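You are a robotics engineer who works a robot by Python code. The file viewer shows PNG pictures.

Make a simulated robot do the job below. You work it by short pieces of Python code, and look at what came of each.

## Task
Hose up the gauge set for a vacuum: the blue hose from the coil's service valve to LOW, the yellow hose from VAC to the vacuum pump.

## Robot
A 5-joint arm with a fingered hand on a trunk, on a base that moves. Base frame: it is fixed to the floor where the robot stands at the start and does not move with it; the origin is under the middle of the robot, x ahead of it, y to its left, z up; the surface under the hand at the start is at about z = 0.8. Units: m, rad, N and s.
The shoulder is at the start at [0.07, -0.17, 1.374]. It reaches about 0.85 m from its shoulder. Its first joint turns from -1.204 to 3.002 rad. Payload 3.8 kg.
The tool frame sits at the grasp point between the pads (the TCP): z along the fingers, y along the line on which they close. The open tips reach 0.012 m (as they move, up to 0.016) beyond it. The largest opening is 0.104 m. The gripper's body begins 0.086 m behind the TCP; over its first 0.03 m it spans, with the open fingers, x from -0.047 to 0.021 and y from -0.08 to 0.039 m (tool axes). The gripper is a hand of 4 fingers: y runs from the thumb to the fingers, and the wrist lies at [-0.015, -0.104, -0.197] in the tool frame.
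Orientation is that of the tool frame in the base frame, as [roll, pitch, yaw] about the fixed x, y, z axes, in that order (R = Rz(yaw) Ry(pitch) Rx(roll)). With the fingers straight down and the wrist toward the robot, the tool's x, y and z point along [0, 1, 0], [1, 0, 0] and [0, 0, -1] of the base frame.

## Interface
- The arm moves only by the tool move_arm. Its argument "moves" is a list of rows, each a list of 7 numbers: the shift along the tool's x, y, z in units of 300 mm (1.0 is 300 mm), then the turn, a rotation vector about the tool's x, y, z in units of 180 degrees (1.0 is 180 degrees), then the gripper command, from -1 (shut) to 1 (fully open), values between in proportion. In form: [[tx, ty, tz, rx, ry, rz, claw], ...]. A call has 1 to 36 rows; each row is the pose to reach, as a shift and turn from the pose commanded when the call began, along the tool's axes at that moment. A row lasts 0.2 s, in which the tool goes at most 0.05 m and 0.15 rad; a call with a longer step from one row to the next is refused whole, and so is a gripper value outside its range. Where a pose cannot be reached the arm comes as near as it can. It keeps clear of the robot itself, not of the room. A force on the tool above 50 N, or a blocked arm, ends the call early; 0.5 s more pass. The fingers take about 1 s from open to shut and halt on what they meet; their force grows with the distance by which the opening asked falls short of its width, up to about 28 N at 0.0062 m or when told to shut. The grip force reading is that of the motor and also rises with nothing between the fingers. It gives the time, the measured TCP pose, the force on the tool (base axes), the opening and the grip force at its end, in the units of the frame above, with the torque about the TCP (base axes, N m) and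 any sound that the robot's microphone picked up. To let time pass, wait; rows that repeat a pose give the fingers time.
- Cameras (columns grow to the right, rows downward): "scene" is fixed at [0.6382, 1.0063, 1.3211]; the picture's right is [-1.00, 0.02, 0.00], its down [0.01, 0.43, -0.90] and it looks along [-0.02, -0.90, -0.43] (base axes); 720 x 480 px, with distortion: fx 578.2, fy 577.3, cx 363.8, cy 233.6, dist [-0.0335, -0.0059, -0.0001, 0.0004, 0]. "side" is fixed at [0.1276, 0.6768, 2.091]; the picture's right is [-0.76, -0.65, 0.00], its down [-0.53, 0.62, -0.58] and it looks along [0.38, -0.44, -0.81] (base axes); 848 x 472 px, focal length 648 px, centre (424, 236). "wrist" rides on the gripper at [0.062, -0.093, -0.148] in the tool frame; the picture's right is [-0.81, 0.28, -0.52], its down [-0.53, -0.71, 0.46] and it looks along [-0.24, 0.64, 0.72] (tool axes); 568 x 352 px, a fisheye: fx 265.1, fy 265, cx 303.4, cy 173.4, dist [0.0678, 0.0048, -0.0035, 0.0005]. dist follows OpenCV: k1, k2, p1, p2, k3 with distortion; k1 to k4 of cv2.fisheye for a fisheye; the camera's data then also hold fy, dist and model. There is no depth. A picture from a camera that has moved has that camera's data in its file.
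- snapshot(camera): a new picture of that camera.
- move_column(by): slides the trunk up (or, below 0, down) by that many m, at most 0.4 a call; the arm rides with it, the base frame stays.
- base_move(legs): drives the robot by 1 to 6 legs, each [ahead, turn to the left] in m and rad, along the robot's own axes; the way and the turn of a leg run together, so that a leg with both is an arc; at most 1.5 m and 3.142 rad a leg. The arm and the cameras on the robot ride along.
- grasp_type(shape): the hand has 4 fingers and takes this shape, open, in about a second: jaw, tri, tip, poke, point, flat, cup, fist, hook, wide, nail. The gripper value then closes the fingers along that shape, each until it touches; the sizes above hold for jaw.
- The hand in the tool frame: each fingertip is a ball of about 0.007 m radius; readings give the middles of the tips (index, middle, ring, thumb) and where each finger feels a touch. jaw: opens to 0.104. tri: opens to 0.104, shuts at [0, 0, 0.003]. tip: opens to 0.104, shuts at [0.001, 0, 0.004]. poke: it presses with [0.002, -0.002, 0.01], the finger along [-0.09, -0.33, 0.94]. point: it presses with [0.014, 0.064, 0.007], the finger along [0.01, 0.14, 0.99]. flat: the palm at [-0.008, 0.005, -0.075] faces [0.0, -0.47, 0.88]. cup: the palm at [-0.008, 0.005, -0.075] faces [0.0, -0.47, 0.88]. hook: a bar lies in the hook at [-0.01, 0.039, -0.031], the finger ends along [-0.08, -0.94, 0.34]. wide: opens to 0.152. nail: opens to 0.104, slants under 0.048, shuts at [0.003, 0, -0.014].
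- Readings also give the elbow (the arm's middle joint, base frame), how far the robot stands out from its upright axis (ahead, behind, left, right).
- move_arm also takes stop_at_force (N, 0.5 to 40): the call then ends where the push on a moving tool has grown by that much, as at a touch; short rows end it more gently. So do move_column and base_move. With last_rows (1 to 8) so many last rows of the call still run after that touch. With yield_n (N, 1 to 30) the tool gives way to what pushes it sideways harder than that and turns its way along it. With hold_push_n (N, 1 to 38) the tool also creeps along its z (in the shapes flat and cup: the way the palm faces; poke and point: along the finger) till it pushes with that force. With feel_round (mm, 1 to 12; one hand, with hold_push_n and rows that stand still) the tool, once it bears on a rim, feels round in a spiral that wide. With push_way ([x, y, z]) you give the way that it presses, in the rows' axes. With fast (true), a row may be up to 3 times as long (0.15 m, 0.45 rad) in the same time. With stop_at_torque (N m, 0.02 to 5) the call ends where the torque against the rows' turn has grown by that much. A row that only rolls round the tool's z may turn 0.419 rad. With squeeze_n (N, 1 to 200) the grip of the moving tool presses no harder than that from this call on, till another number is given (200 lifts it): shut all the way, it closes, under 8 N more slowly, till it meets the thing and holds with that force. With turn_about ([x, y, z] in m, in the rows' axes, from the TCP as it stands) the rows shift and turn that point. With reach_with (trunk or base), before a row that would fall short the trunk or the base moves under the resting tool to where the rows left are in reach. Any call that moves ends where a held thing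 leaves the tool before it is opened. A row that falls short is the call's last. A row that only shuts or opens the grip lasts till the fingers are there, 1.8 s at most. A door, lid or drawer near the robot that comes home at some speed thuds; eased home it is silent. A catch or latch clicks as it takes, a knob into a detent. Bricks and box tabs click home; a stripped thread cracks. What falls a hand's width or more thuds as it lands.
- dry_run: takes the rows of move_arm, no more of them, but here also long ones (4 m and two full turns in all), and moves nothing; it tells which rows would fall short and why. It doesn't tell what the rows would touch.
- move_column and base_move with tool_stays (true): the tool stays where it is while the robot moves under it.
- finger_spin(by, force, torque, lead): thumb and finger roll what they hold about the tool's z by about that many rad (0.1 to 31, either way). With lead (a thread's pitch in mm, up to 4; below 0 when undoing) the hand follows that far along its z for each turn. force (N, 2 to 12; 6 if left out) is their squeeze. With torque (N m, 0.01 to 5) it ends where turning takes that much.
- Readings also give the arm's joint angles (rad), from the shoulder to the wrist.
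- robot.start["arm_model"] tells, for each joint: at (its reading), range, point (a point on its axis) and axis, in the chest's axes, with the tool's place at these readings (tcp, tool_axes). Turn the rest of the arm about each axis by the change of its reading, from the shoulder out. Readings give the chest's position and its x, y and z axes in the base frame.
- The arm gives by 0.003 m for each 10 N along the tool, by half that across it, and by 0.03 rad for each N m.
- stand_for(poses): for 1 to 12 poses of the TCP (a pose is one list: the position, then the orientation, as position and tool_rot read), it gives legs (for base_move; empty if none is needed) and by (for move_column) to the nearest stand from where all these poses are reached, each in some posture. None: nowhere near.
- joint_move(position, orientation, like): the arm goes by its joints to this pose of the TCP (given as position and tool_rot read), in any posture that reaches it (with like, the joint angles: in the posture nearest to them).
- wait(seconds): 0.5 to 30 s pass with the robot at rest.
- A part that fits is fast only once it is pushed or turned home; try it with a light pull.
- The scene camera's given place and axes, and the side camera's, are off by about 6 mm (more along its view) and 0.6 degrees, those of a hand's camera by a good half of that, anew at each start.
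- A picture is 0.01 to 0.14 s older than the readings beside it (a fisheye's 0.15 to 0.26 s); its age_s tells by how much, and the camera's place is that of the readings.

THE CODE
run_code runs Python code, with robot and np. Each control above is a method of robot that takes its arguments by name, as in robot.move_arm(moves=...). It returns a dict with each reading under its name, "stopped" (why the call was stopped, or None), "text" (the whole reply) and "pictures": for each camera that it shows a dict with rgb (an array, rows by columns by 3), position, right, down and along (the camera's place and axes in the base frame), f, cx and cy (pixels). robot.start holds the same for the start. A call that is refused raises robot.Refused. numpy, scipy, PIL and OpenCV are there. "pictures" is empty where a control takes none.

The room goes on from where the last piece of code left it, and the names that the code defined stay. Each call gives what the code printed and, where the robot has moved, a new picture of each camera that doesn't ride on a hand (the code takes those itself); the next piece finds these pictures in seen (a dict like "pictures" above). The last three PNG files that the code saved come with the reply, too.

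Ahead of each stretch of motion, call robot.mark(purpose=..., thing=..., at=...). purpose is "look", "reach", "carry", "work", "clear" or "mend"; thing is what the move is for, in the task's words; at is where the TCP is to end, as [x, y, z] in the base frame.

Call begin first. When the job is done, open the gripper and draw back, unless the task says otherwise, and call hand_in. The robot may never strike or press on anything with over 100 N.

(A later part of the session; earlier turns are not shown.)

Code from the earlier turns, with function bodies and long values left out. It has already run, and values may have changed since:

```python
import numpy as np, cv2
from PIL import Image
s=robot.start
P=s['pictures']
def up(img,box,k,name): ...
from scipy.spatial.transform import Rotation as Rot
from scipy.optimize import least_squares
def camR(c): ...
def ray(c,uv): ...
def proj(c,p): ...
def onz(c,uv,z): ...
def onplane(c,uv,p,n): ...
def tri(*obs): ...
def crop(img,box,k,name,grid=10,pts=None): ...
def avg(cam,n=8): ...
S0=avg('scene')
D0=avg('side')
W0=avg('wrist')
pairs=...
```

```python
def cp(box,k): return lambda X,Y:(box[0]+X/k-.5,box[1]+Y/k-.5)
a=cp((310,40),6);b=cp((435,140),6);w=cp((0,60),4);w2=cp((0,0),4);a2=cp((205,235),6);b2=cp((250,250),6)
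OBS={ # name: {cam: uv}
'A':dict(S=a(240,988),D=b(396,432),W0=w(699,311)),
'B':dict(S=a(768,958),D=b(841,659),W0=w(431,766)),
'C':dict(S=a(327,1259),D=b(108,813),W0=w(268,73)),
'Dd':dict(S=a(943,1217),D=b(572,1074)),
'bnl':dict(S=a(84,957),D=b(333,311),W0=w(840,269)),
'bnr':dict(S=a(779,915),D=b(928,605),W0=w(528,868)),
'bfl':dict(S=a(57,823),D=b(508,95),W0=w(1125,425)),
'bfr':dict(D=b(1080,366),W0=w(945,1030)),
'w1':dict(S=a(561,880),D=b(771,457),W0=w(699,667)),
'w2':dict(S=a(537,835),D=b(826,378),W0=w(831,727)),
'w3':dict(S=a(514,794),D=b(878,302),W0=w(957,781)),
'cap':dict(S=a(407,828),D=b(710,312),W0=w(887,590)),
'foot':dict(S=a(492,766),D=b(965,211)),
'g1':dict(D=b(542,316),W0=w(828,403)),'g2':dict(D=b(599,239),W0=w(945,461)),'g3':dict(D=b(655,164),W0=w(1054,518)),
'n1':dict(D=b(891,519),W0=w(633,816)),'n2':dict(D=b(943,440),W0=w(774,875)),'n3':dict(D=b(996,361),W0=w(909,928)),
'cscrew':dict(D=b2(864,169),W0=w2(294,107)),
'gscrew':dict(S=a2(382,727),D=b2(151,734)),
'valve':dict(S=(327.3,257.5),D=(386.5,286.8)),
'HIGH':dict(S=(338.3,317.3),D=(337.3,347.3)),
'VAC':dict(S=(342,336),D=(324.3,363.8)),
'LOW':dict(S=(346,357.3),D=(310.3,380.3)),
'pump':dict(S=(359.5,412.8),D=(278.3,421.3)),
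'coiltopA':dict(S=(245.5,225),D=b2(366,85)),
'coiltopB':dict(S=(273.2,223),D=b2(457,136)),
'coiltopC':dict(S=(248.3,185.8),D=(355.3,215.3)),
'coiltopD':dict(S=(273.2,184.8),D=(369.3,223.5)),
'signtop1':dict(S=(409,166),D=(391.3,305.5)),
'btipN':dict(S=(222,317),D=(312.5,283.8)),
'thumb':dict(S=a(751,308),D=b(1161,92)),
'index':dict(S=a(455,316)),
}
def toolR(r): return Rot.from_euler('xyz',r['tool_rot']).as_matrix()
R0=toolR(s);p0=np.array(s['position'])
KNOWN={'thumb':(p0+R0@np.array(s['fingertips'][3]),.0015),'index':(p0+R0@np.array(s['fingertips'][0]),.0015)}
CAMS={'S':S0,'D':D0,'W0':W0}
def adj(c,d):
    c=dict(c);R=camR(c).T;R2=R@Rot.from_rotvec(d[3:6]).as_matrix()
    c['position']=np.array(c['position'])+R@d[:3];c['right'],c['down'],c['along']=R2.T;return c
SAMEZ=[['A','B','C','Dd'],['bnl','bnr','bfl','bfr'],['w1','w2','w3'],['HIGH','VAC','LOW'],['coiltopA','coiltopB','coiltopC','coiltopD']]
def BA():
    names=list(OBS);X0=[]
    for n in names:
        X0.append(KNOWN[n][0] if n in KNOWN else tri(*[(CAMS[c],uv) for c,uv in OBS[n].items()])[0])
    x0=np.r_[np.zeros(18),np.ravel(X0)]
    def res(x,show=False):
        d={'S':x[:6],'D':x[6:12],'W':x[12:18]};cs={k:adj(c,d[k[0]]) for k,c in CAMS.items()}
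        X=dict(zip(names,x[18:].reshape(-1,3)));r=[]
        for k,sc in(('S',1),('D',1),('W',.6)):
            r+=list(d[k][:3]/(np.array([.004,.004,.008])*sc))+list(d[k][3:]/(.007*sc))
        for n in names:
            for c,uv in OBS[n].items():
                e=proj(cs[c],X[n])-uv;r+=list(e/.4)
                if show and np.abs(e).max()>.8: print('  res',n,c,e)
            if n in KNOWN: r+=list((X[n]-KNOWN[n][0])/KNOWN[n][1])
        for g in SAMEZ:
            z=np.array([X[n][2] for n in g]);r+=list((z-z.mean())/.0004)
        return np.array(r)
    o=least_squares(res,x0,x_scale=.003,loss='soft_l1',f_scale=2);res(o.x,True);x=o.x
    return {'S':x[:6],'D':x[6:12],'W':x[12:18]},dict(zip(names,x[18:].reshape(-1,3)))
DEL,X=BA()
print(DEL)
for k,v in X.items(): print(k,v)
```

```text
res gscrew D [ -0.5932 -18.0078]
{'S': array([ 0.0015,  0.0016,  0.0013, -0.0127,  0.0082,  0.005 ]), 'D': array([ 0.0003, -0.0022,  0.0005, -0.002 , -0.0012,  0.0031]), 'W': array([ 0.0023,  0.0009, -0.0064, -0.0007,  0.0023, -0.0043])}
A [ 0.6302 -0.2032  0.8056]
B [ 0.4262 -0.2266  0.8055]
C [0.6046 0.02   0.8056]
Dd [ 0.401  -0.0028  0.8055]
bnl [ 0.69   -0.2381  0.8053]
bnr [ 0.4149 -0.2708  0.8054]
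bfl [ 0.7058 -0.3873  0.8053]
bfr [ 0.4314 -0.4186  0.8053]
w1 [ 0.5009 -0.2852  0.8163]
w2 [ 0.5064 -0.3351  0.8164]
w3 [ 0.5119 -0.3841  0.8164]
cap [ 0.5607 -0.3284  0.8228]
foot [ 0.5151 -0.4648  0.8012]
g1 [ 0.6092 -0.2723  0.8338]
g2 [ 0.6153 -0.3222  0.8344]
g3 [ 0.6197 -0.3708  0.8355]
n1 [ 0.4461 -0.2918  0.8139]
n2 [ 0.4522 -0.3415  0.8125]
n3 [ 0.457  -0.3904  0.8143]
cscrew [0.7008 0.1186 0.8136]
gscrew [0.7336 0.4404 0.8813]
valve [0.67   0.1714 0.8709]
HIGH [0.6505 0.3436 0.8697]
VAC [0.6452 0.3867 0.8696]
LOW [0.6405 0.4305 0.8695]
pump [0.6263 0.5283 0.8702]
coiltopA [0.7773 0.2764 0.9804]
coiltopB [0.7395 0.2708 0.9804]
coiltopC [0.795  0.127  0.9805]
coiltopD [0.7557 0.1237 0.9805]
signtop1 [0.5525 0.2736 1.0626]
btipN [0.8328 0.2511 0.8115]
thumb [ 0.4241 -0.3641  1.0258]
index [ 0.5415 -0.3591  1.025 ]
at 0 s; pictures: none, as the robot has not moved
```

```python
del OBS['gscrew']
DEL,X=BA()
Sc=adj(S0,DEL['S']);Dc=adj(D0,DEL['D']);Wc=adj(W0,DEL['W'])
TH=np.radians(6.5);RB=Rot.from_euler('z',TH).as_matrix()
B=lambda p:np.array(p)@RB      # base->bench
Wd=lambda p:np.array(p)@RB.T   # bench->base
for k in ['valve','HIGH','VAC','LOW','pump','signtop1','coiltopA','coiltopB','coiltopC','coiltopD','A','B','C','Dd']: print(k,B(X[k]))
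print('sign base far-left corner',B(onz(Sc,(377.3,328.3),.803)))
print('sign base edge bottom',B(onz(Sc,(417,479),.803)))
print('gusset1 rear foot',B(onz(Sc,(393.5,362),.803)),'front foot',B(onz(Sc,(514,351.5),.803)))
g=B(onz(Sc,(393.5,362),.803))
print('gusset1 top',B(onplane(Sc,(443,229),Wd(g),RB[:,1])))
print('sign bottom corner',B(onplane(Dc,(455.5,404.5),X['signtop1'],RB[:,1])))
print('sign top edge far',B(onz(Dc,(258,471),1.0626)))
print('sign top edge scene',[B(onz(Sc,uv,1.0626)) for uv in[(500,318),(530,364),(595,479)]])
print('table corners',B(onz(Dc,(484,66),.8)),B(onz(Dc,(665,140),.8)),B(onz(Dc,(470,455),.8)),B(onz(Dc,(103,470),.8)))
print('table scene',B(onz(Sc,(221,150),.8)),B(onz(Sc,(411,143),.8)),B(onz(Sc,(140,479),.8)),B(onz(Sc,(660,479),.8)))
# hoses
print('yellow',[B(onz(Dc,uv,.807)) for uv in[(484.5,149),(480,157),(477,166),(465,183),(447,202),(430,232),(421,265),(418,294),(408.5,308.5),(404.3,318.5),(402.8,322)]])
print('blue',[B(onz(Dc,uv,.807)) for uv in[(439.5,135),(433,142),(426,152),(405,167),(377,190),(356,215)]])
print('blue scene',[B(onz(Sc,uv,.807)) for uv in[(231,190),(231.5,201),(222,215),(210.5,236),(209.5,256),(217,275),(225,292),(223,302),(222,313),(222,317)]])
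crop(S0['rgb'],(370,190,620,480),4,'a.png',20)
crop(D0['rgb'],(150,290,480,472),4,'b.png',20)
```

```text
valve [0.685  0.0945 0.8709]
HIGH [0.6852 0.2677 0.8697]
VAC [0.6848 0.3112 0.8696]
LOW [0.6851 0.3551 0.8695]
pump [0.6821 0.4539 0.8702]
signtop1 [0.5799 0.2094 1.0627]
coiltopA [0.8036 0.1868 0.9806]
coiltopB [0.7653 0.1855 0.9805]
coiltopC [0.8042 0.0364 0.9807]
coiltopD [0.7648 0.0376 0.9807]
A [ 0.6032 -0.2733  0.8055]
B [ 0.3978 -0.2735  0.8053]
C [ 0.6029 -0.0486  0.8055]
Dd [ 0.398  -0.0483  0.8054]
sign base far-left corner [0.6203 0.2079 0.803 ]
sign base edge bottom [0.6244 0.4934 0.803 ]
gusset1 rear foot [0.6113 0.2912 0.803 ] front foot [0.4351 0.294  0.803 ]
gusset1 top [0.5522 0.2912 1.0058]
sign bottom corner [0.4305 0.2094 0.795 ]
sign top edge far [0.5808 0.5628 1.0626]
sign top edge scene [array([0.5865, 0.5703, 1.0626]), array([0.5858, 0.6275, 1.0626]), array([0.5898, 0.7267, 1.0626])]
table corners [ 0.924  -0.7293  0.8   ] [ 0.3557 -0.7419  0.8   ] [0.3507 0.2824 0.8   ] [0.9288 0.7063 0.8   ]
table scene [ 0.9248 -0.7475  0.8   ] [ 0.3583 -0.7301  0.8   ] [0.9263 0.448  0.8   ] [0.3585 0.5335 0.8   ]
yellow [array([ 0.7453, -0.4324,  0.807 ]), array([ 0.7404, -0.4008,  0.807 ]), array([ 0.7304, -0.369 ,  0.807 ]), array([ 0.7258, -0.3016,  0.807 ]), array([ 0.7305, -0.223 ,  0.807 ]), array([ 0.7143, -0.1211,  0.807 ]), array([ 0.6786, -0.0293,  0.807 ]), array([0.64 , 0.04 , 0.807]), array([0.6365, 0.0831, 0.807 ]), array([0.6298, 0.1092, 0.807 ]), array([0.6275, 0.1183, 0.807 ])]
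blue [array([ 0.8744, -0.4085,  0.807 ]), array([ 0.8747, -0.3767,  0.807 ]), array([ 0.87  , -0.3356,  0.807 ]), array([ 0.8861, -0.2603,  0.807 ]), array([ 0.9008, -0.156 ,  0.807 ]), array([ 0.8964, -0.0618,  0.807 ])]
blue scene [array([ 0.8747, -0.3996,  0.807 ]), array([ 0.8695, -0.3295,  0.807 ]), array([ 0.8854, -0.2521,  0.807 ]), array([ 0.9008, -0.1495,  0.807 ]), array([ 0.895 , -0.0623,  0.807 ]), array([0.8752, 0.0128, 0.807 ]), array([0.8572, 0.0731, 0.807 ]), array([0.8584, 0.1043, 0.807 ]), array([0.8577, 0.1368, 0.807 ]), array([0.8569, 0.1482, 0.807 ])]
at 0 s; pictures: a.png, b.png
```

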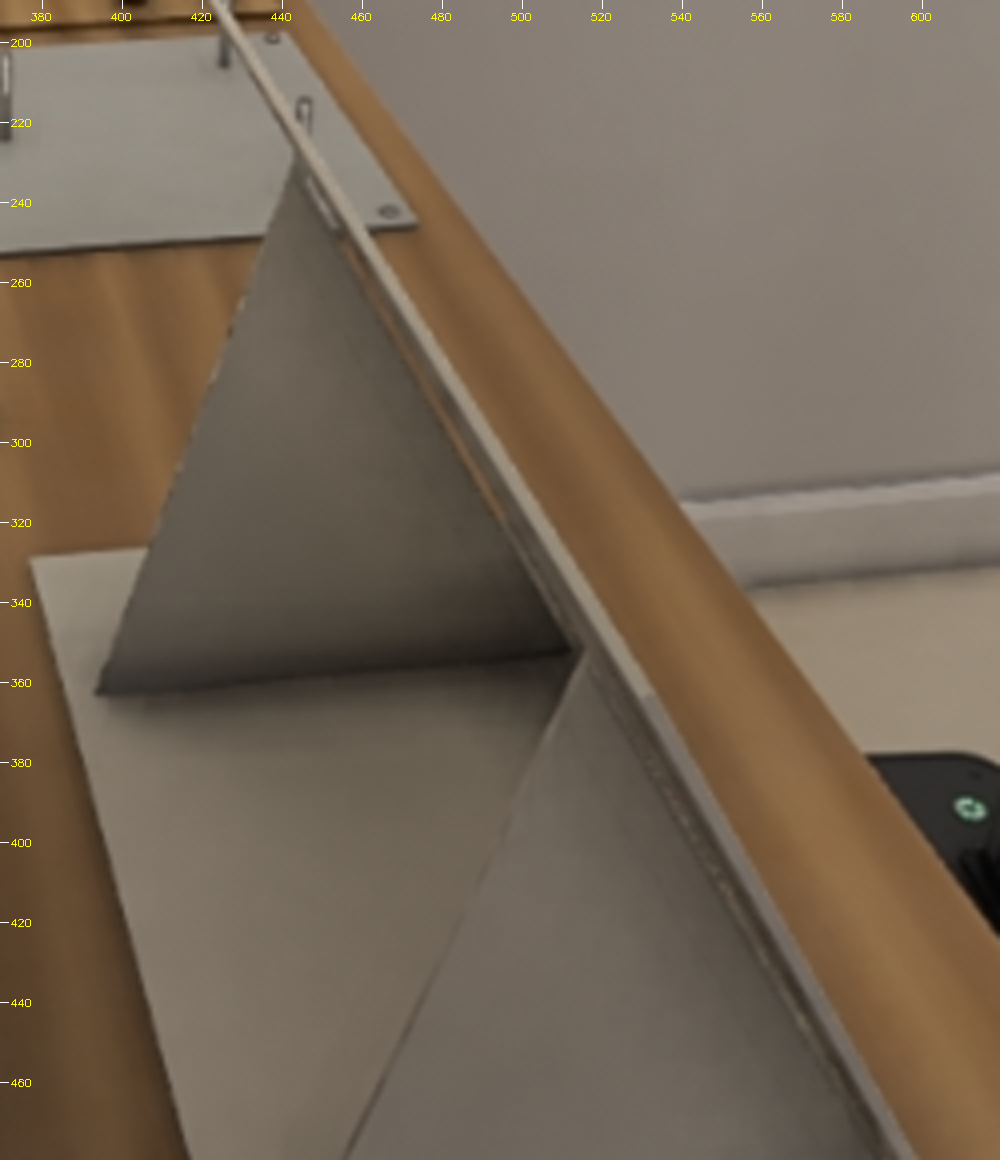

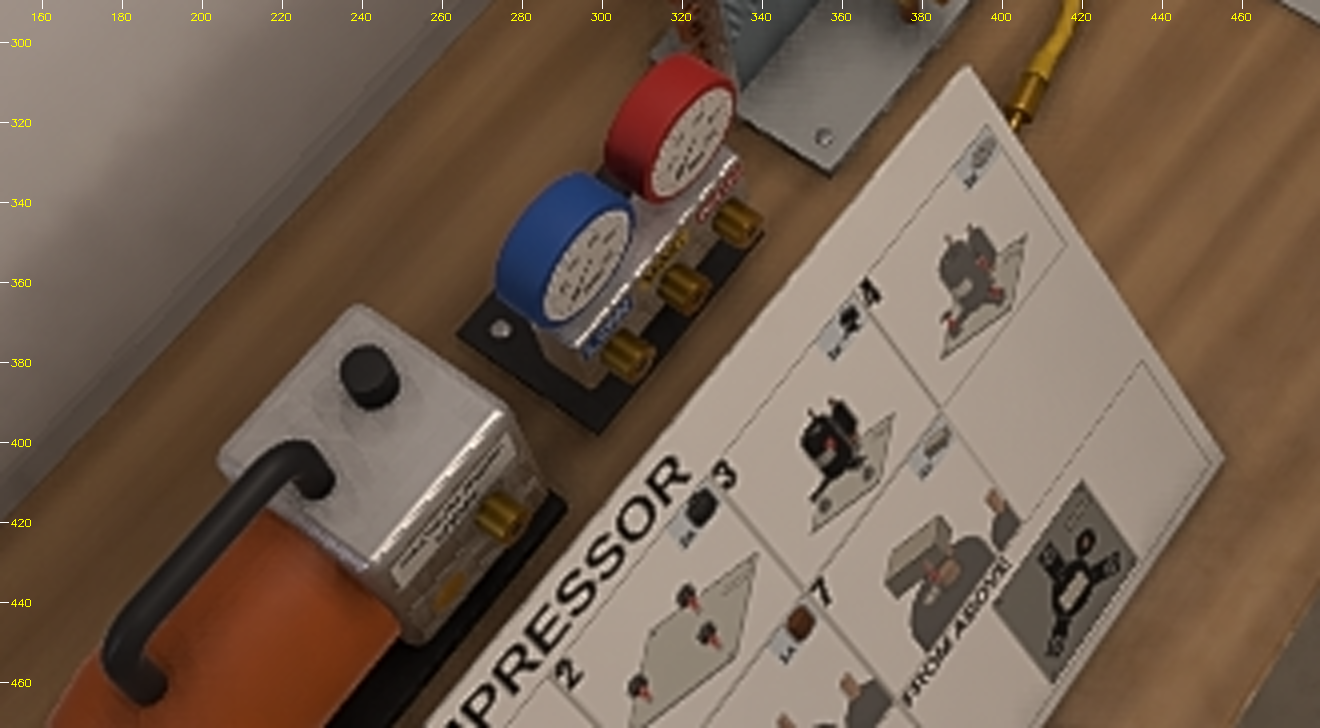

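```python
AM=s['arm_model'];JI=[0,1,3,5,6]
JP=np.array(AM['point'])[JI];JA=np.array(AM['axis'])[JI];JA/=np.linalg.norm(JA,axis=1)[:,None];Q0=np.array(AM['at'])[JI];QR=np.array(AM['range'])[JI]
TCP0=np.array(AM['tcp']);TR0=np.array(AM['tool_axes']).T
def rod(a,t):
    K=np.array([[0,-a[2],a[1]],[a[2],0,-a[0]],[-a[1],a[0],0]]);return np.eye(3)+np.sin(t)*K+(1-np.cos(t))*K@K
def Rz(t): return np.array([[np.cos(t),-np.sin(t),0],[np.sin(t),np.cos(t),0],[0,0,1]])
def Rx(t): return rod(np.array([1.,0,0]),t)
def Ry(t): return rod(np.array([0,1.,0]),t)
def fk(q):
    R=np.eye(3);t=np.zeros(3);pts=[];axs=[]
    for i in range(5):
        pts.append(R@JP[i]+t);axs.append(R@JA[i])
        Ri=rod(JA[i],q[i]-Q0[i]);t=R@(JP[i]-Ri@JP[i])+t;R=R@Ri
    return R@TCP0+t,R@TR0,np.array(pts),np.array(axs)
for q in ([0,0,0,0,0],[0,0,1.57,0,0],[1.57,0,0,0,0],[0,1.57,0,0,0],Q0):
    p,R,pts,axs=fk(np.array(q,float));print(q,p,'\n',R.T,'\n',pts,'\n',axs)
print('indicator',tri((Sc,(611.5,391.5)),(Dc,(681.5,467))))
crop(D0['rgb'],(500,0,848,472),2,'a.png',20)
crop(S0['rgb'],(400,0,720,480),2,'b.png',20)
```

```text
[0, 0, 0, 0, 0] [ 0.0347 -0.1546 -0.8433] 
 [[-0.0001  1.     -0.0002]
 [ 0.7987 -0.0001 -0.6017]
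 [-0.6017 -0.0003 -0.7987]] 
 [[ 0.0699 -0.1001  0.0001]
 [ 0.0699 -0.1692  0.0001]
 [ 0.0996 -0.1694 -0.3395]
 [ 0.07   -0.1694 -0.623 ]
 [ 0.07   -0.1694 -0.678 ]] 
 [[ 0.     -1.      0.0003]
 [-1.     -0.     -0.0001]
 [-0.     -1.      0.0003]
 [-0.     -1.      0.0003]
 [ 0.0001 -0.0003 -1.    ]]
[0, 0, 1.57, 0, 0] [ 0.6034 -0.1544 -0.4048] 
 [[-0.0001  1.     -0.0004]
 [ 0.6024  0.0004  0.7982]
 [ 0.7982 -0.0002 -0.6024]] 
 [[ 0.0699 -0.1001  0.0001]
 [ 0.0699 -0.1692  0.0001]
 [ 0.0996 -0.1694 -0.3395]
 [ 0.3831 -0.1693 -0.3693]
 [ 0.4381 -0.1693 -0.3693]] 
 [[ 0.     -1.      0.0003]
 [-1.     -0.     -0.0001]
 [-0.     -1.      0.0003]
 [-0.     -1.      0.0003]
 [ 1.      0.     -0.0007]]
[1.57, 0, 0, 0, 0] [ 0.9133 -0.1543 -0.0357] 
 [[-0.0001  1.     -0.0004]
 [ 0.6024  0.0003  0.7982]
 [ 0.7982 -0.0002 -0.6024]] 
 [[ 0.0699 -0.1001  0.0001]
 [ 0.0699 -0.1692  0.0001]
 [ 0.4095 -0.1693  0.0295]
 [ 0.693  -0.1692 -0.0003]
 [ 0.748  -0.1692 -0.0003]] 
 [[ 0.     -1.      0.0003]
 [-0.0007 -0.0003 -1.    ]
 [-0.     -1.      0.0003]
 [-0.     -1.      0.0003]
 [ 1.      0.     -0.0007]]
[0, 1.57, 0, 0, 0] [ 0.0347 -1.0126 -0.0152] 
 [[ 0.      0.0005 -1.    ]
 [ 0.7987 -0.6018 -0.0003]
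 [-0.6018 -0.7987 -0.0005]] 
 [[ 0.0699 -0.1001  0.0001]
 [ 0.0699 -0.1692  0.0001]
 [ 0.0996 -0.5088  0.    ]
 [ 0.07   -0.7923 -0.0002]
 [ 0.07   -0.8473 -0.0002]] 
 [[ 0.     -1.      0.0003]
 [-1.     -0.     -0.0001]
 [-0.0001 -0.0005  1.    ]
 [-0.0001 -0.0005  1.    ]
 [ 0.     -1.     -0.0005]]
[-0.925   2.2078  1.946  -0.3752  2.208 ] [ 0.4825 -0.3659 -0.3458] 
 [[ 0.      1.     -0.0002]
 [ 1.      0.      0.0001]
 [ 0.0001 -0.0002 -1.    ]] 
 [[ 0.0699 -0.1001  0.0001]
 [ 0.0699 -0.1692  0.0001]
 [ 0.2491 -0.4421  0.0981]
 [ 0.3781 -0.3808 -0.1486]
 [ 0.4112 -0.3808 -0.1925]] 
 [[ 0.     -1.      0.0003]
 [-0.6019  0.0002  0.7986]
 [ 0.6419  0.595   0.4837]
 [ 0.6419  0.595   0.4837]
 [ 0.6019 -0.0002 -0.7986]]
indicator (array([-0.0727, -0.1841,  0.2516]), [0.0016, 0.0016])
at 0 s; pictures: a.png, b.png
```

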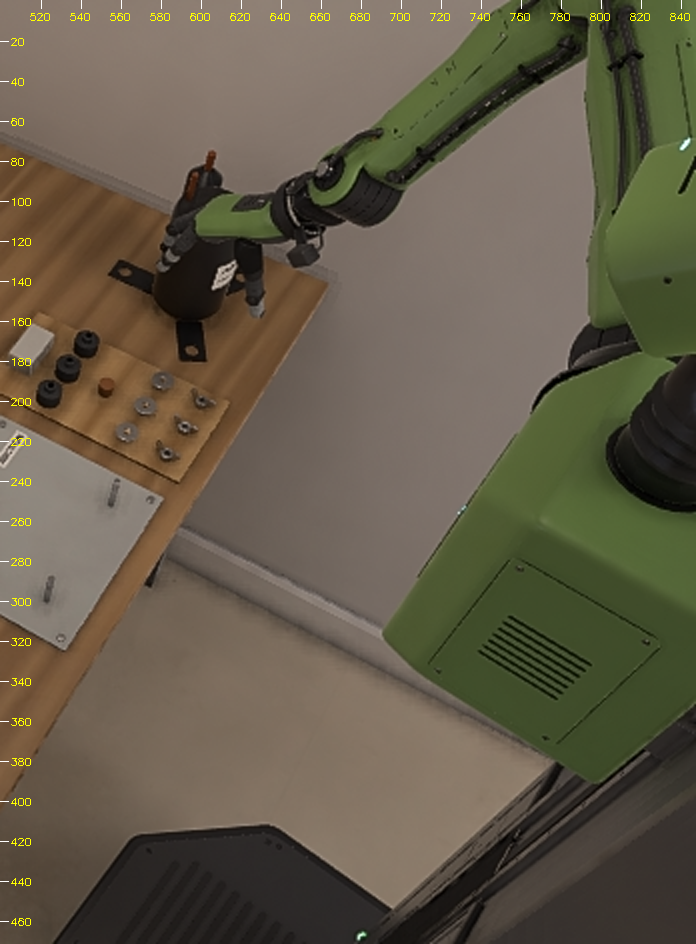

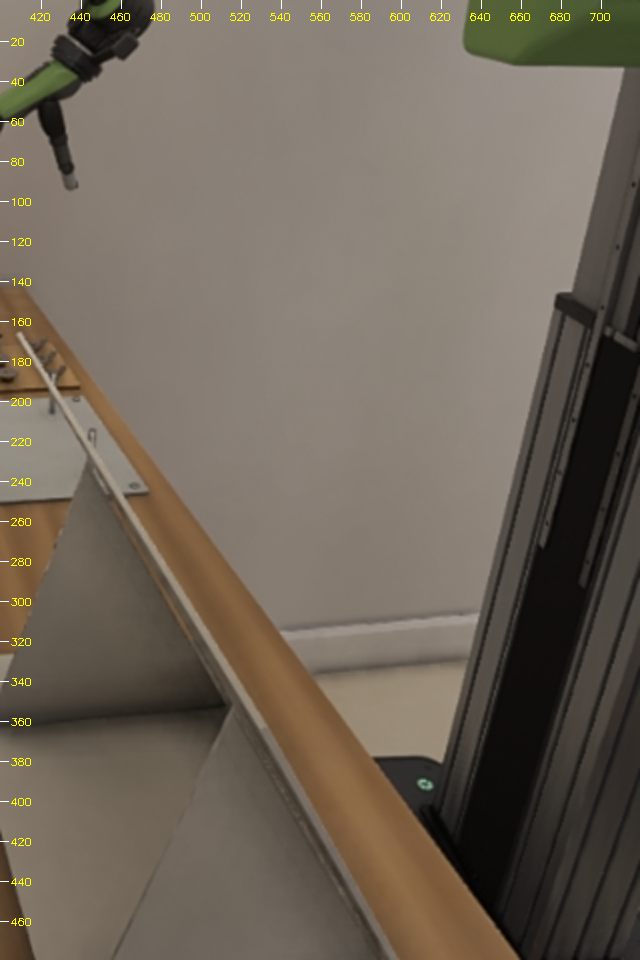

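```python
for uv in[(635,412),(568,417),(527,471),(695,453)]: print(onz(Dc,uv,.25))
print('chest corner',tri((Dc,(691.5,317)),(Sc,(633,21))))
print('chest rear',tri((Dc,(797,391)),(Sc,(719,33))))
print('column scene',onplane(Sc,(620,395),[0,0,0],[0,1,0]),onplane(Sc,(678,150),[0,0,0],[0,1,0]))
print('table leg',onplane(Dc,(574,292),[0,0,0],[0,0,1]), B(onz(Dc,(574,292),0)))
for uv in [(20,277),(60,300),(83,335),(2,276)]: print(onz(Wc,uv,.25))
print('floor/wall',B(onz(Dc,(600,290),0)),B(onz(Dc,(760,380),0)),B(onz(Sc,(600,334),0)))
crop(W0['rgb'],(0,200,400,352),3,'a.png',20)
```

```text
[ 0.1062 -0.2413  0.25  ]
[ 0.2469 -0.1018  0.25  ]
[0.2489 0.1014 0.25  ]
[-0.0823 -0.2458  0.25  ]
chest corner (array([0.1462, 0.0383, 1.2167]), [0.0216, 0.0216])
chest rear (array([-0.0214,  0.0297,  1.1974]), [0.03, 0.03])
column scene [0.0131 0.     0.4043] [0.0189 0.     0.993 ]
table leg [ 0.5091 -0.6252  0.    ] [ 0.4351 -0.6788  0.    ]
[0.2609 0.0776 0.25  ]
[ 0.2781 -0.0669  0.25  ]
[ 0.2272 -0.1779  0.25  ]
[0.2275 0.1288 0.25  ]
floor/wall [ 0.3583 -0.7408  0.    ] [-0.2479 -0.7184  0.    ] [-0.4185 -0.7432  0.    ]
at 0 s; pictures: a.png
```

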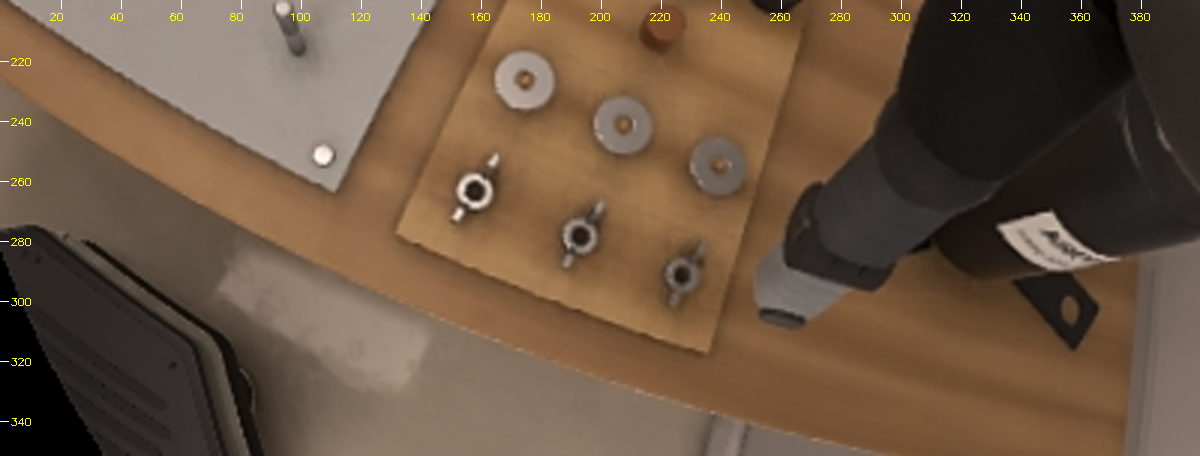

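```python
SH=np.array([0.0699,-0.1692,0.0001]);E0=np.array([0.0297,0,-0.3396]);F0=np.array([-0.0296,0,-0.2835])
pz,RZ0,_,_=fk(np.zeros(5));WT=RZ0.T@(SH+E0+F0-pz);A7=RZ0.T@np.array([0,0,-1.]);print(WT,A7)
wrap=lambda a:(a+np.pi)%(2*np.pi)-np.pi
def fk2(q):
    R2=Ry(-q[0])@Rx(-q[1]);el=SH+R2@E0;R4=R2@Ry(-q[2]);wr=el+R4@F0;R=R4@Ry(-q[3])@Rz(-q[4])@RZ0
    return wr-R@WT,R,el,wr
print(fk2(Q0)[0],TCP0)
LE=np.linalg.norm(E0);LF=np.linalg.norm(F0);aE=np.arctan2(E0[0],-E0[2]);aF=np.arctan2(F0[0],-F0[2])
def ik(p,R,br):
    # chest frame; returns q, out-of-plane error (rad)
    W=p+R@WT;d=W-SH;L=np.linalg.norm(d);c=(L*L-LE*LE-LF*LF)/(2*LE*LF)
    if abs(c)>1: return None
    q4=np.arccos(c)+aE-aF;w=E0+Ry(-q4)@F0
    sn=d[1]/w[2]
    if abs(sn)>1: return None
    q2=np.arcsin(sn);q2=q2 if br==0 else np.pi-q2
    q1=wrap(np.arctan2(d[0],-d[2])-np.arctan2(w[0],-w[2]*np.cos(q2)))
    if q1<-1.7:q1+=2*np.pi
    R4=Ry(-q1)@Rx(-q2)@Ry(-q4);a=R4.T@R@A7;err=np.arcsin(a[1]);q6=np.arctan2(a[0],-a[2])
    M=(R4@Ry(-q6)).T@R@RZ0.T;q7=-np.arctan2(M[1,0]-M[0,1],M[0,0]+M[1,1])
    return np.array([q1,q2,q4,q6,q7]),err
def margin(q): return np.min(np.r_[q-QR[:,0],QR[:,1]-q])
print(ik(TCP0,TR0,1),Q0)
def tochest(st,p,R):
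    Rb=Rz(st[2]);return Rb.T@(np.array(p)-np.array([st[0],st[1],st[3]])),Rb.T@R
def fromchest(st,p): return Rz(st[2])@p+np.array([st[0],st[1],st[3]])
RDOWN=np.array([[1,0,0],[0,-1,0],[0,0,-1.]])  # tool x=+u, z down
def plugR(yaw,roll,grip='A',pitch=0):
    # plug points along yaw (bench); roll>0 brings the wrist over the plug
    R=Rz(yaw+(0 if grip=='A' else np.pi))@Rx(roll)@RDOWN
    return R@Ry(pitch)
print(plugR(0,0)@WT,plugR(0,.5)@WT,plugR(0,0,'B')@WT)
def rollsols(st,p,yaw,grip,pitch=0,rng=(-70,80)):
    out=[]
    for br in(0,1):
        prev=None
        for r in np.radians(np.arange(rng[0],rng[1]+1,5)):
            o=ik(*tochest(st,p,plugR(yaw,r,grip,pitch)),br)
            if o is not None and prev is not None and o[1]*prev[1]<=0 and abs(o[1]-prev[1])<.4:
                r0=prev[0]+(r-prev[0])*prev[1]/(prev[1]-o[1]);o2=ik(*tochest(st,p,plugR(yaw,r0,grip,pitch)),br)
                if o2 is not None and margin(o2[0])>0: out.append((br,r0,o2[0]))
            prev=None if o is None else (r,o[1])
    return out
for grip in 'AB':
  print('grip',grip)
  for ub in(.15,.25):
    for th in(-30,0,30):
      for dv in(-.1,0,.1,.2,.3,.4):
        for h in(1.3,1.45):
            st=(ub,.355+dv,np.radians(th),h)
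            for br,r,q in rollsols(st,[.665,.355,.87],0,grip):
                print(ub,th,dv,h,'br',br,'roll %.0f'%np.degrees(r),q.round(2),'el',fromchest(st,fk2(q)[2]).round(2))
```

```text
[-0.0147 -0.1044 -0.1972] [0.0002 0.6017 0.7987]
[ 0.4825 -0.3662 -0.3459] [ 0.4825 -0.3659 -0.3458]
(array([-0.9249,  2.2084,  1.9467, -0.3758,  2.2084]), np.float64(5.66350019417949e-05)) [-0.925   2.2078  1.946  -0.3752  2.208 ]
[-0.0147  0.1044  0.1972] [-0.0147 -0.0029  0.2231] [ 0.0147 -0.1044  0.1972]
grip A
0.15 -30 0.2 1.3 br 0 roll 52 [ 0.7  -0.32  0.95 -1.76  1.27] el [0.38 0.35 1.07]
0.15 -30 0.3 1.3 br 0 roll 45 [ 0.82 -0.19  0.81 -1.69  1.19] el [0.39 0.4  1.09]
0.15 -30 0.4 1.3 br 0 roll 39 [ 1.04 -0.06  0.4  -1.46  1.1 ] el [0.4  0.44 1.16]
0.15 0 -0.1 1.3 br 0 roll 58 [ 0.4  -0.39  1.4  -1.77  1.72] el [0.37 0.21 1.02]
0.15 0 -0.1 1.45 br 0 roll 53 [ 0.48 -0.32  0.78 -1.24  1.71] el [0.39 0.19 1.18]
0.15 0 0 1.3 br 0 roll 49 [ 0.39 -0.23  1.53 -1.91  1.66] el [0.37 0.26 1.01]
0.15 0 0 1.45 br 0 roll 47 [ 0.4  -0.19  1.01 -1.4   1.64] el [0.38 0.25 1.15]
0.15 0 0.1 1.3 br 0 roll 40 [ 0.4  -0.06  1.59 -1.99  1.59] el [0.38 0.31 1.  ]
0.15 0 0.1 1.45 br 0 roll 40 [ 0.37 -0.05  1.1  -1.47  1.59] el [0.37 0.3  1.14]
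0.15 0 0.2 1.3 br 0 roll 31 [ 0.41  0.12  1.59 -2.    1.52] el [0.38 0.35 1.  ]
0.15 0 0.2 1.45 br 0 roll 32 [ 0.37  0.09  1.11 -1.48  1.54] el [0.37 0.35 1.15]
0.15 0 0.3 1.3 br 0 roll 22 [ 0.41  0.29  1.54 -1.93  1.46] el [0.38 0.39 1.01]
0.15 0 0.3 1.45 br 0 roll 25 [ 0.4   0.23  1.03 -1.42  1.48] el [0.38 0.41 1.16]
0.15 0 0.4 1.3 br 0 roll 14 [ 0.42  0.44  1.42 -1.81  1.4 ] el [0.37 0.44 1.03]
0.15 0 0.4 1.45 br 0 roll 18 [ 0.47  0.36  0.84 -1.28  1.41] el [0.39 0.47 1.18]
0.15 30 -0.1 1.45 br 0 roll 35 [ 0.27  0.04  1.27 -1.56  2.08] el [0.4  0.19 1.13]
0.15 30 0 1.45 br 0 roll 26 [ 0.17  0.18  1.39 -1.65  2.06] el [0.4  0.23 1.13]
0.15 30 0.1 1.45 br 0 roll 16 [ 0.08  0.32  1.43 -1.69  2.04] el [0.4  0.28 1.13]
0.15 30 0.2 1.45 br 0 roll 7 [-0.    0.46  1.41 -1.66  2.04] el [0.4  0.33 1.15]
0.15 30 0.3 1.45 br 0 roll -2 [-0.08  0.59  1.32 -1.57  2.04] el [0.4  0.38 1.17]
0.15 30 0.4 1.3 br 0 roll -23 [-0.25  0.9   1.63 -1.93  2.07] el [0.41 0.4  1.09]
0.15 30 0.4 1.45 br 0 roll -9 [-0.12  0.7   1.14 -1.42  2.03] el [0.4  0.45 1.19]
0.25 -30 0.1 1.45 br 0 roll 59 [ 0.3  -0.36  1.   -1.47  1.18] el [0.39 0.32 1.16]
0.25 -30 0.2 1.45 br 0 roll 51 [ 0.38 -0.24  1.   -1.49  1.15] el [0.39 0.37 1.15]
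0.25 -30 0.3 1.3 br 0 roll 45 [ 0.48 -0.13  1.43 -1.98  1.11] el [0.41 0.42 1.02]
0.25 -30 0.3 1.45 br 0 roll 43 [ 0.48 -0.11  0.9  -1.44  1.1 ] el [0.4  0.41 1.17]
0.25 -30 0.4 1.3 br 0 roll 36 [ 0.59  0.01  1.28 -1.87  1.04] el [0.41 0.46 1.03]
0.25 -30 0.4 1.45 br 0 roll 36 [ 0.65  0.01  0.64 -1.28  1.04] el [0.42 0.46 1.2 ]
0.25 0 -0.1 1.45 br 0 roll 58 [ 0.09 -0.36  1.3  -1.38  1.6 ] el [0.38 0.21 1.14]
0.25 0 0 1.45 br 0 roll 50 [ 0.06 -0.22  1.46 -1.51  1.58] el [0.37 0.26 1.12]
0.25 0 0.1 1.45 br 0 roll 40 [ 0.05 -0.06  1.54 -1.59  1.57] el [0.37 0.31 1.11]
0.25 0 0.2 1.45 br 0 roll 31 [ 0.05  0.11  1.55 -1.6   1.57] el [0.37 0.35 1.11]
0.25 0 0.3 1.45 br 0 roll 21 [ 0.06  0.27  1.49 -1.55  1.56] el [0.37 0.39 1.13]
0.25 0 0.4 1.3 br 0 roll 6 [ 0.08  0.54  1.85 -1.92  1.53] el [0.37 0.41 1.01]
0.25 0 0.4 1.45 br 0 roll 13 [ 0.08  0.42  1.37 -1.44  1.54] el [0.37 0.45 1.14]
0.25 30 -0.1 1.45 br 0 roll 40 [-0.03 -0.04  1.63 -1.57  2.09] el [0.4  0.17 1.11]
0.25 30 0 1.45 br 0 roll 30 [-0.12  0.11  1.73 -1.68  2.1 ] el [0.4  0.2  1.11]
0.25 30 0.1 1.45 br 0 roll 19 [-0.21  0.28  1.76 -1.72  2.13] el [0.41 0.24 1.12]
0.25 30 0.2 1.45 br 0 roll 8 [-0.3   0.44  1.73 -1.72  2.17] el [0.41 0.29 1.15]
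0.25 30 0.3 1.45 br 0 roll -3 [-0.38  0.58  1.64 -1.65  2.21] el [0.42 0.34 1.18]
0.25 30 0.4 1.45 br 0 roll -11 [-0.45  0.7   1.48 -1.52  2.25] el [0.43 0.41 1.2 ]
grip B
0.15 -30 0.3 1.3 br 0 roll 26 [ 0.87 -0.3   0.71 -1.66 -1.86] el [0.41 0.43 1.11]
0.15 0 0 1.3 br 0 roll 20 [ 0.51 -0.33  1.35 -1.84 -1.41] el [0.4  0.3  1.03]
0.15 0 0 1.45 br 0 roll 24 [ 0.56 -0.27  0.75 -1.29 -1.43] el [0.42 0.28 1.19]
0.15 0 0.1 1.3 br 0 roll 28 [ 0.49 -0.17  1.44 -1.93 -1.49] el [0.4  0.34 1.02]
0.15 0 0.1 1.45 br 0 roll 30 [ 0.5  -0.14  0.9  -1.39 -1.5 ] el [0.41 0.33 1.17]
0.15 0 0.2 1.3 br 0 roll 37 [ 0.49 -0.01  1.46 -1.95 -1.57] el [0.41 0.39 1.01]
0.15 0 0.2 1.45 br 0 roll 37 [ 0.48 -0.01  0.93 -1.42 -1.57] el [0.4  0.39 1.16]
0.15 0 0.3 1.3 br 0 roll 45 [ 0.49  0.16  1.42 -1.9  -1.64] el [0.4  0.43 1.02]
0.15 0 0.3 1.45 br 0 roll 44 [ 0.51  0.13  0.86 -1.36 -1.63] el [0.41 0.44 1.17]
0.15 0 0.4 1.3 br 0 roll 53 [ 0.5   0.31  1.31 -1.79 -1.72] el [0.4  0.48 1.03]
0.15 0 0.4 1.45 br 0 roll 49 [ 0.59  0.26  0.64 -1.22 -1.71] el [0.43 0.5  1.19]
0.15 30 -0.1 1.3 br 0 roll 35 [ 0.47 -0.04  1.5  -1.94 -1.03] el [0.44 0.24 1.01]
0.15 30 -0.1 1.45 br 0 roll 35 [ 0.46 -0.03  0.98 -1.42 -1.03] el [0.44 0.24 1.16]
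0.15 30 0 1.45 br 0 roll 43 [ 0.33  0.09  1.15 -1.53 -1.08] el [0.43 0.28 1.14]
0.15 30 0.1 1.45 br 0 roll 51 [ 0.24  0.23  1.21 -1.57 -1.11] el [0.43 0.33 1.14]
0.15 30 0.2 1.3 br 1 roll 4 [-1.08  1.88  1.59  0.5   0.95] el [0.55 0.22 1.32]
0.15 30 0.2 1.45 br 0 roll 60 [ 0.16  0.36  1.2  -1.54 -1.14] el [0.42 0.38 1.14]
0.15 30 0.3 1.3 br 0 roll 76 [ 0.03  0.62  1.6  -1.95 -1.17] el [0.43 0.39 1.03]
0.15 30 0.3 1.3 br 1 roll -1 [-1.12  1.71  1.27  0.86  0.8 ] el [0.51 0.28 1.29]
0.15 30 0.3 1.45 br 0 roll 68 [ 0.1   0.49  1.1  -1.44 -1.16] el [0.43 0.43 1.15]
0.15 30 0.4 1.45 br 0 roll 74 [ 0.08  0.6   0.9  -1.27 -1.19] el [0.44 0.5  1.17]
0.25 -30 0.2 1.45 br 0 roll 18 [ 0.41 -0.34  0.95 -1.5  -1.93] el [0.42 0.39 1.17]
0.25 -30 0.3 1.3 br 0 roll 23 [ 0.51 -0.26  1.39 -2.   -1.96] el [0.43 0.46 1.03]
0.25 -30 0.3 1.45 br 0 roll 25 [ 0.51 -0.21  0.86 -1.46 -1.98] el [0.42 0.44 1.17]
0.25 -30 0.4 1.3 br 0 roll 31 [ 0.6  -0.11  1.26 -1.91 -2.03] el [0.43 0.5  1.04]
0.25 -30 0.4 1.45 br 0 roll 32 [ 0.66 -0.09  0.62 -1.32 -2.04] el [0.44 0.48 1.2 ]
0.25 0 0 1.3 br 0 roll 14 [ 0.19 -0.4   1.81 -1.99 -1.5 ] el [0.41 0.32 1.  ]
0.25 0 0 1.45 br 0 roll 19 [ 0.16 -0.32  1.34 -1.49 -1.52] el [0.4  0.29 1.14]
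0.25 0 0.1 1.45 br 0 roll 28 [ 0.14 -0.17  1.43 -1.57 -1.55] el [0.4  0.34 1.12]
0.25 0 0.2 1.45 br 0 roll 37 [ 0.14 -0.01  1.44 -1.58 -1.57] el [0.4  0.39 1.12]
0.25 0 0.3 1.45 br 0 roll 46 [ 0.14  0.15  1.39 -1.53 -1.59] el [0.4  0.43 1.12]
0.25 0 0.4 1.3 br 0 roll 58 [ 0.17  0.38  1.75 -1.91 -1.63] el [0.4  0.46 0.99]
0.25 0 0.4 1.45 br 0 roll 54 [ 0.17  0.3   1.26 -1.42 -1.62] el [0.4  0.49 1.14]
0.25 30 -0.1 1.45 br 0 roll 29 [ 0.12 -0.12  1.46 -1.52 -1.04] el [0.44 0.21 1.12]
0.25 30 0 1.45 br 0 roll 39 [ 0.03  0.03  1.57 -1.61 -1.05] el [0.43 0.26 1.11]
0.25 30 0.1 1.45 br 0 roll 49 [-0.06  0.18  1.61 -1.65 -1.05] el [0.43 0.3  1.11]
0.25 30 0.2 1.3 br 0 roll -26 [-0.99  1.39  1.53  0.94  0.64] el [0.53 0.14 1.24]
0.25 30 0.2 1.45 br 0 roll 59 [-0.15  0.33  1.58 -1.63 -1.03] el [0.44 0.34 1.13]
0.25 30 0.3 1.45 br 0 roll 69 [-0.22  0.47  1.48 -1.55 -1.01] el [0.44 0.39 1.15]
0.25 30 0.4 1.45 br 0 roll 77 [-0.27  0.59  1.3  -1.41 -1.  ] el [0.45 0.46 1.17]
at 0 s; pictures: none, as the robot has not moved
```

```python
_,_,el0,wr0=fk2(Q0);ch=np.array(s['chest position'])
pts=np.array([el0+ch,wr0+ch,p0+R0@[.062,-.093,-.148],p0,p0+R0@(WT+.055*A7),p0+R0@(WT+.1*A7),p0+R0@(WT+.17*A7)])
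print(proj(Sc,pts),proj(Dc,pts))
crop(S0['rgb'],(370,0,490,105),9,'a.png',10,proj(Sc,pts))
crop(D0['rgb'],(570,0,810,170),5,'b.png',10,proj(Dc,pts))
print([ (np.linalg.norm(p-Sc['position'])/578, ((p-Dc['position'])@Dc['along'])/648) for p in pts])
print(((pts[1]-Sc['position'])@Sc['along'])/578)
```

```text
[[ 518.6956 -120.1089]
 [ 458.1233    0.8737]
 [ 458.0108   27.3733]
 [ 409.9305   89.9216]
 [ 442.657    21.1305]
 [ 430.093    37.496 ]
 [ 411.0498   62.3234]] [[818.6501 -10.1269]
 [678.8394  91.2384]
 [647.1302 128.1754]
 [605.6297 140.9548]
 [657.1367 100.6171]
 [640.4672 107.7154]
 [616.3873 117.9691]]
[(np.float64(0.0026063739845466876), np.float64(0.0016094324845747697)), (np.float64(0.0024455763973281175), np.float64(0.0019528446468484735)), (np.float64(0.002318269474846797), np.float64(0.001967878910954223)), (np.float64(0.002439696336091514), np.float64(0.0022502218881175796)), (np.float64(0.002440870033370731), np.float64(0.002026079828840266)), (np.float64(0.0024406652562850707), np.float64(0.002087010459905182)), (np.float64(0.002445278645845837), np.float64(0.0021817914415617192))]
0.002240353571268831
at 0 s; pictures: a.png, b.png
```

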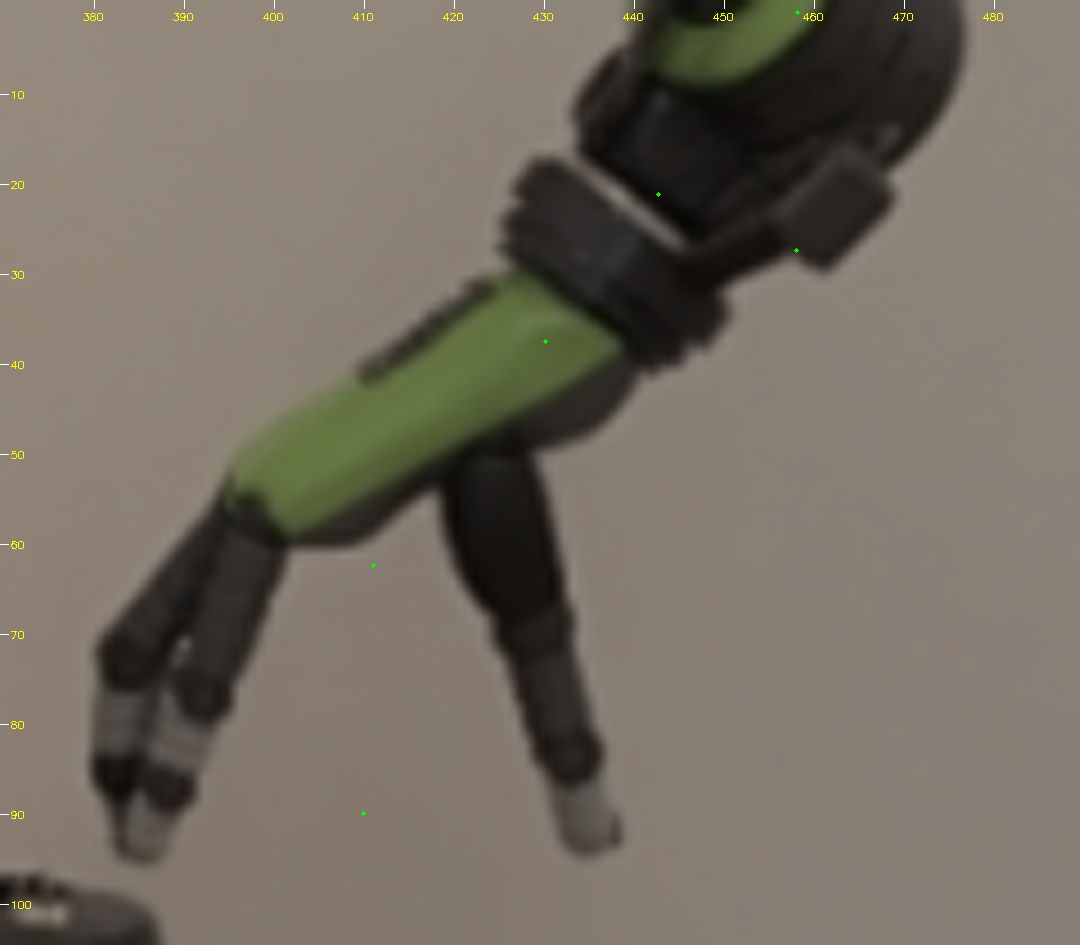

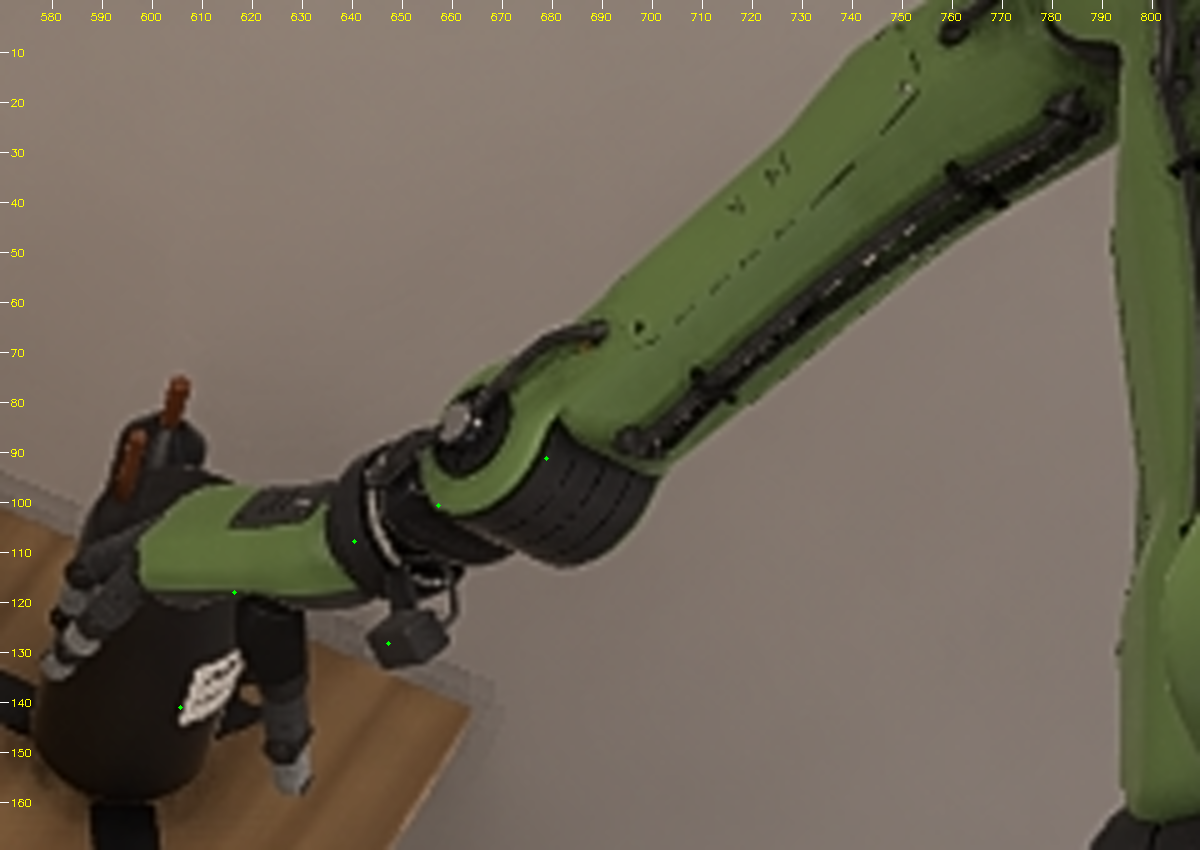

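```python
vplane=lambda c,uv,v:B(onplane(c,uv,Wd([0,v,0]),RB[:,1]))
print('blue gauge front top',vplane(Sc,(323,271.5),.34),'bottom',vplane(Sc,(327.5,329),.365),'back',vplane(Sc,(300.5,273),.34))
print('red gauge front top',vplane(Sc,(318.5,241.5),.265))
print('block front top',vplane(Sc,(330.5,346),.376))
print('LOW root',vplane(Sc,(332,358),.355),'top/bot',vplane(Sc,(346,350),.355),vplane(Sc,(346.3,365),.355))
print('pump corner',[ (B(a_),e) for a_,e in [tri((Sc,(339,359)),(Dc,(277,391))),tri((Sc,(346,417)),(Dc,(243,431))),tri((Sc,(279.5,358.5)),(Dc,(242,382)))]])
print('wall corner',B(tri((Sc,(214,148)),(Dc,(483,64)))[0]))
o1,d1=ray(Sc,(197,1));o2,d2=ray(Dc,(487.5,1))
t_=np.linalg.solve(np.c_[d1[:2],-d2[:2]],(o2-o1)[:2]);print('wall corner xy',B(o1+t_[0]*d1),B(o2+t_[1]*d2))
print('gauge centres',B(onplane(Dc,(296,355.5),Wd([.703,0,0]),RB[:,0])),B(onplane(Dc,(323,325),Wd([.703,0,0]),RB[:,0])),B(onplane(Dc,(305,342),Wd([.703,0,0]),RB[:,0])))
print('coil plate',[B(onz(Dc,uv,.8125)) for uv in[(401.5,278),(357,332),(311.5,304)]])
print('valve top',B(onplane(Dc,(375,272.5),Wd([0,.0945,0]),RB[:,1])))
print('sign far end',B(onplane(Sc,(531,364),Wd([.58,0,0]),RB[:,0])), 'gusset2 top',B(onz(Sc,(516,352),1.006)))
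print('plug dims wrist yellow F',[B(onz(Wc,uv,.808)) for uv in[(252,116),(261,118.5),(272.5,123),(277,125)]])
print('plug dims wrist blue F',[B(onz(Wc,uv,.808)) for uv in[(262,74),(269.3,77.3),(278,82.5),(282.5,85)]])
crop(W0['rgb'],(235,60,300,135),14,'a.png',5)
```

```text
blue gauge front top [0.7084 0.34   0.9849] bottom [0.7073 0.365  0.921 ] back [0.7346 0.34   0.9851]
red gauge front top [0.7079 0.265  0.9867]
block front top [0.7053 0.376  0.9042]
LOW root [0.7024 0.355  0.87  ] top/bot [0.6848 0.355  0.8803] [0.6848 0.355  0.8571]
pump corner [(array([0.7016, 0.4203, 0.9207]), [0.0022, 0.0022]), (array([0.7032, 0.5123, 0.9222]), [0.0003, 0.0003]), (array([0.7613, 0.4467, 0.946 ]), [0.0021, 0.0021])]
wall corner [ 0.936  -0.7328  0.8072]
wall corner xy [ 0.9459 -0.7567  1.2106] [ 0.9459 -0.7567  0.9993]
gauge centres [0.703  0.3545 0.963 ] [0.703  0.2746 0.9596] [0.703  0.326  0.9721]
coil plate [array([0.694 , 0.0285, 0.8125]), array([0.695 , 0.1968, 0.8125]), array([0.8229, 0.1982, 0.8125])]
valve top [0.7142 0.0945 0.9051]
sign far end [0.58   0.6181 1.0544] gusset2 top [0.556  0.5439 1.006 ]
plug dims wrist yellow F [array([ 0.7327, -0.3747,  0.808 ]), array([ 0.7393, -0.3933,  0.808 ]), array([ 0.7446, -0.4187,  0.808 ]), array([ 0.7462, -0.429 ,  0.808 ])]
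plug dims wrist blue F [array([ 0.8724, -0.3503,  0.808 ]), array([ 0.8761, -0.3691,  0.808 ]), array([ 0.8763, -0.3932,  0.808 ]), array([ 0.8771, -0.4056,  0.808 ])]
at 0 s; pictures: a.png
```

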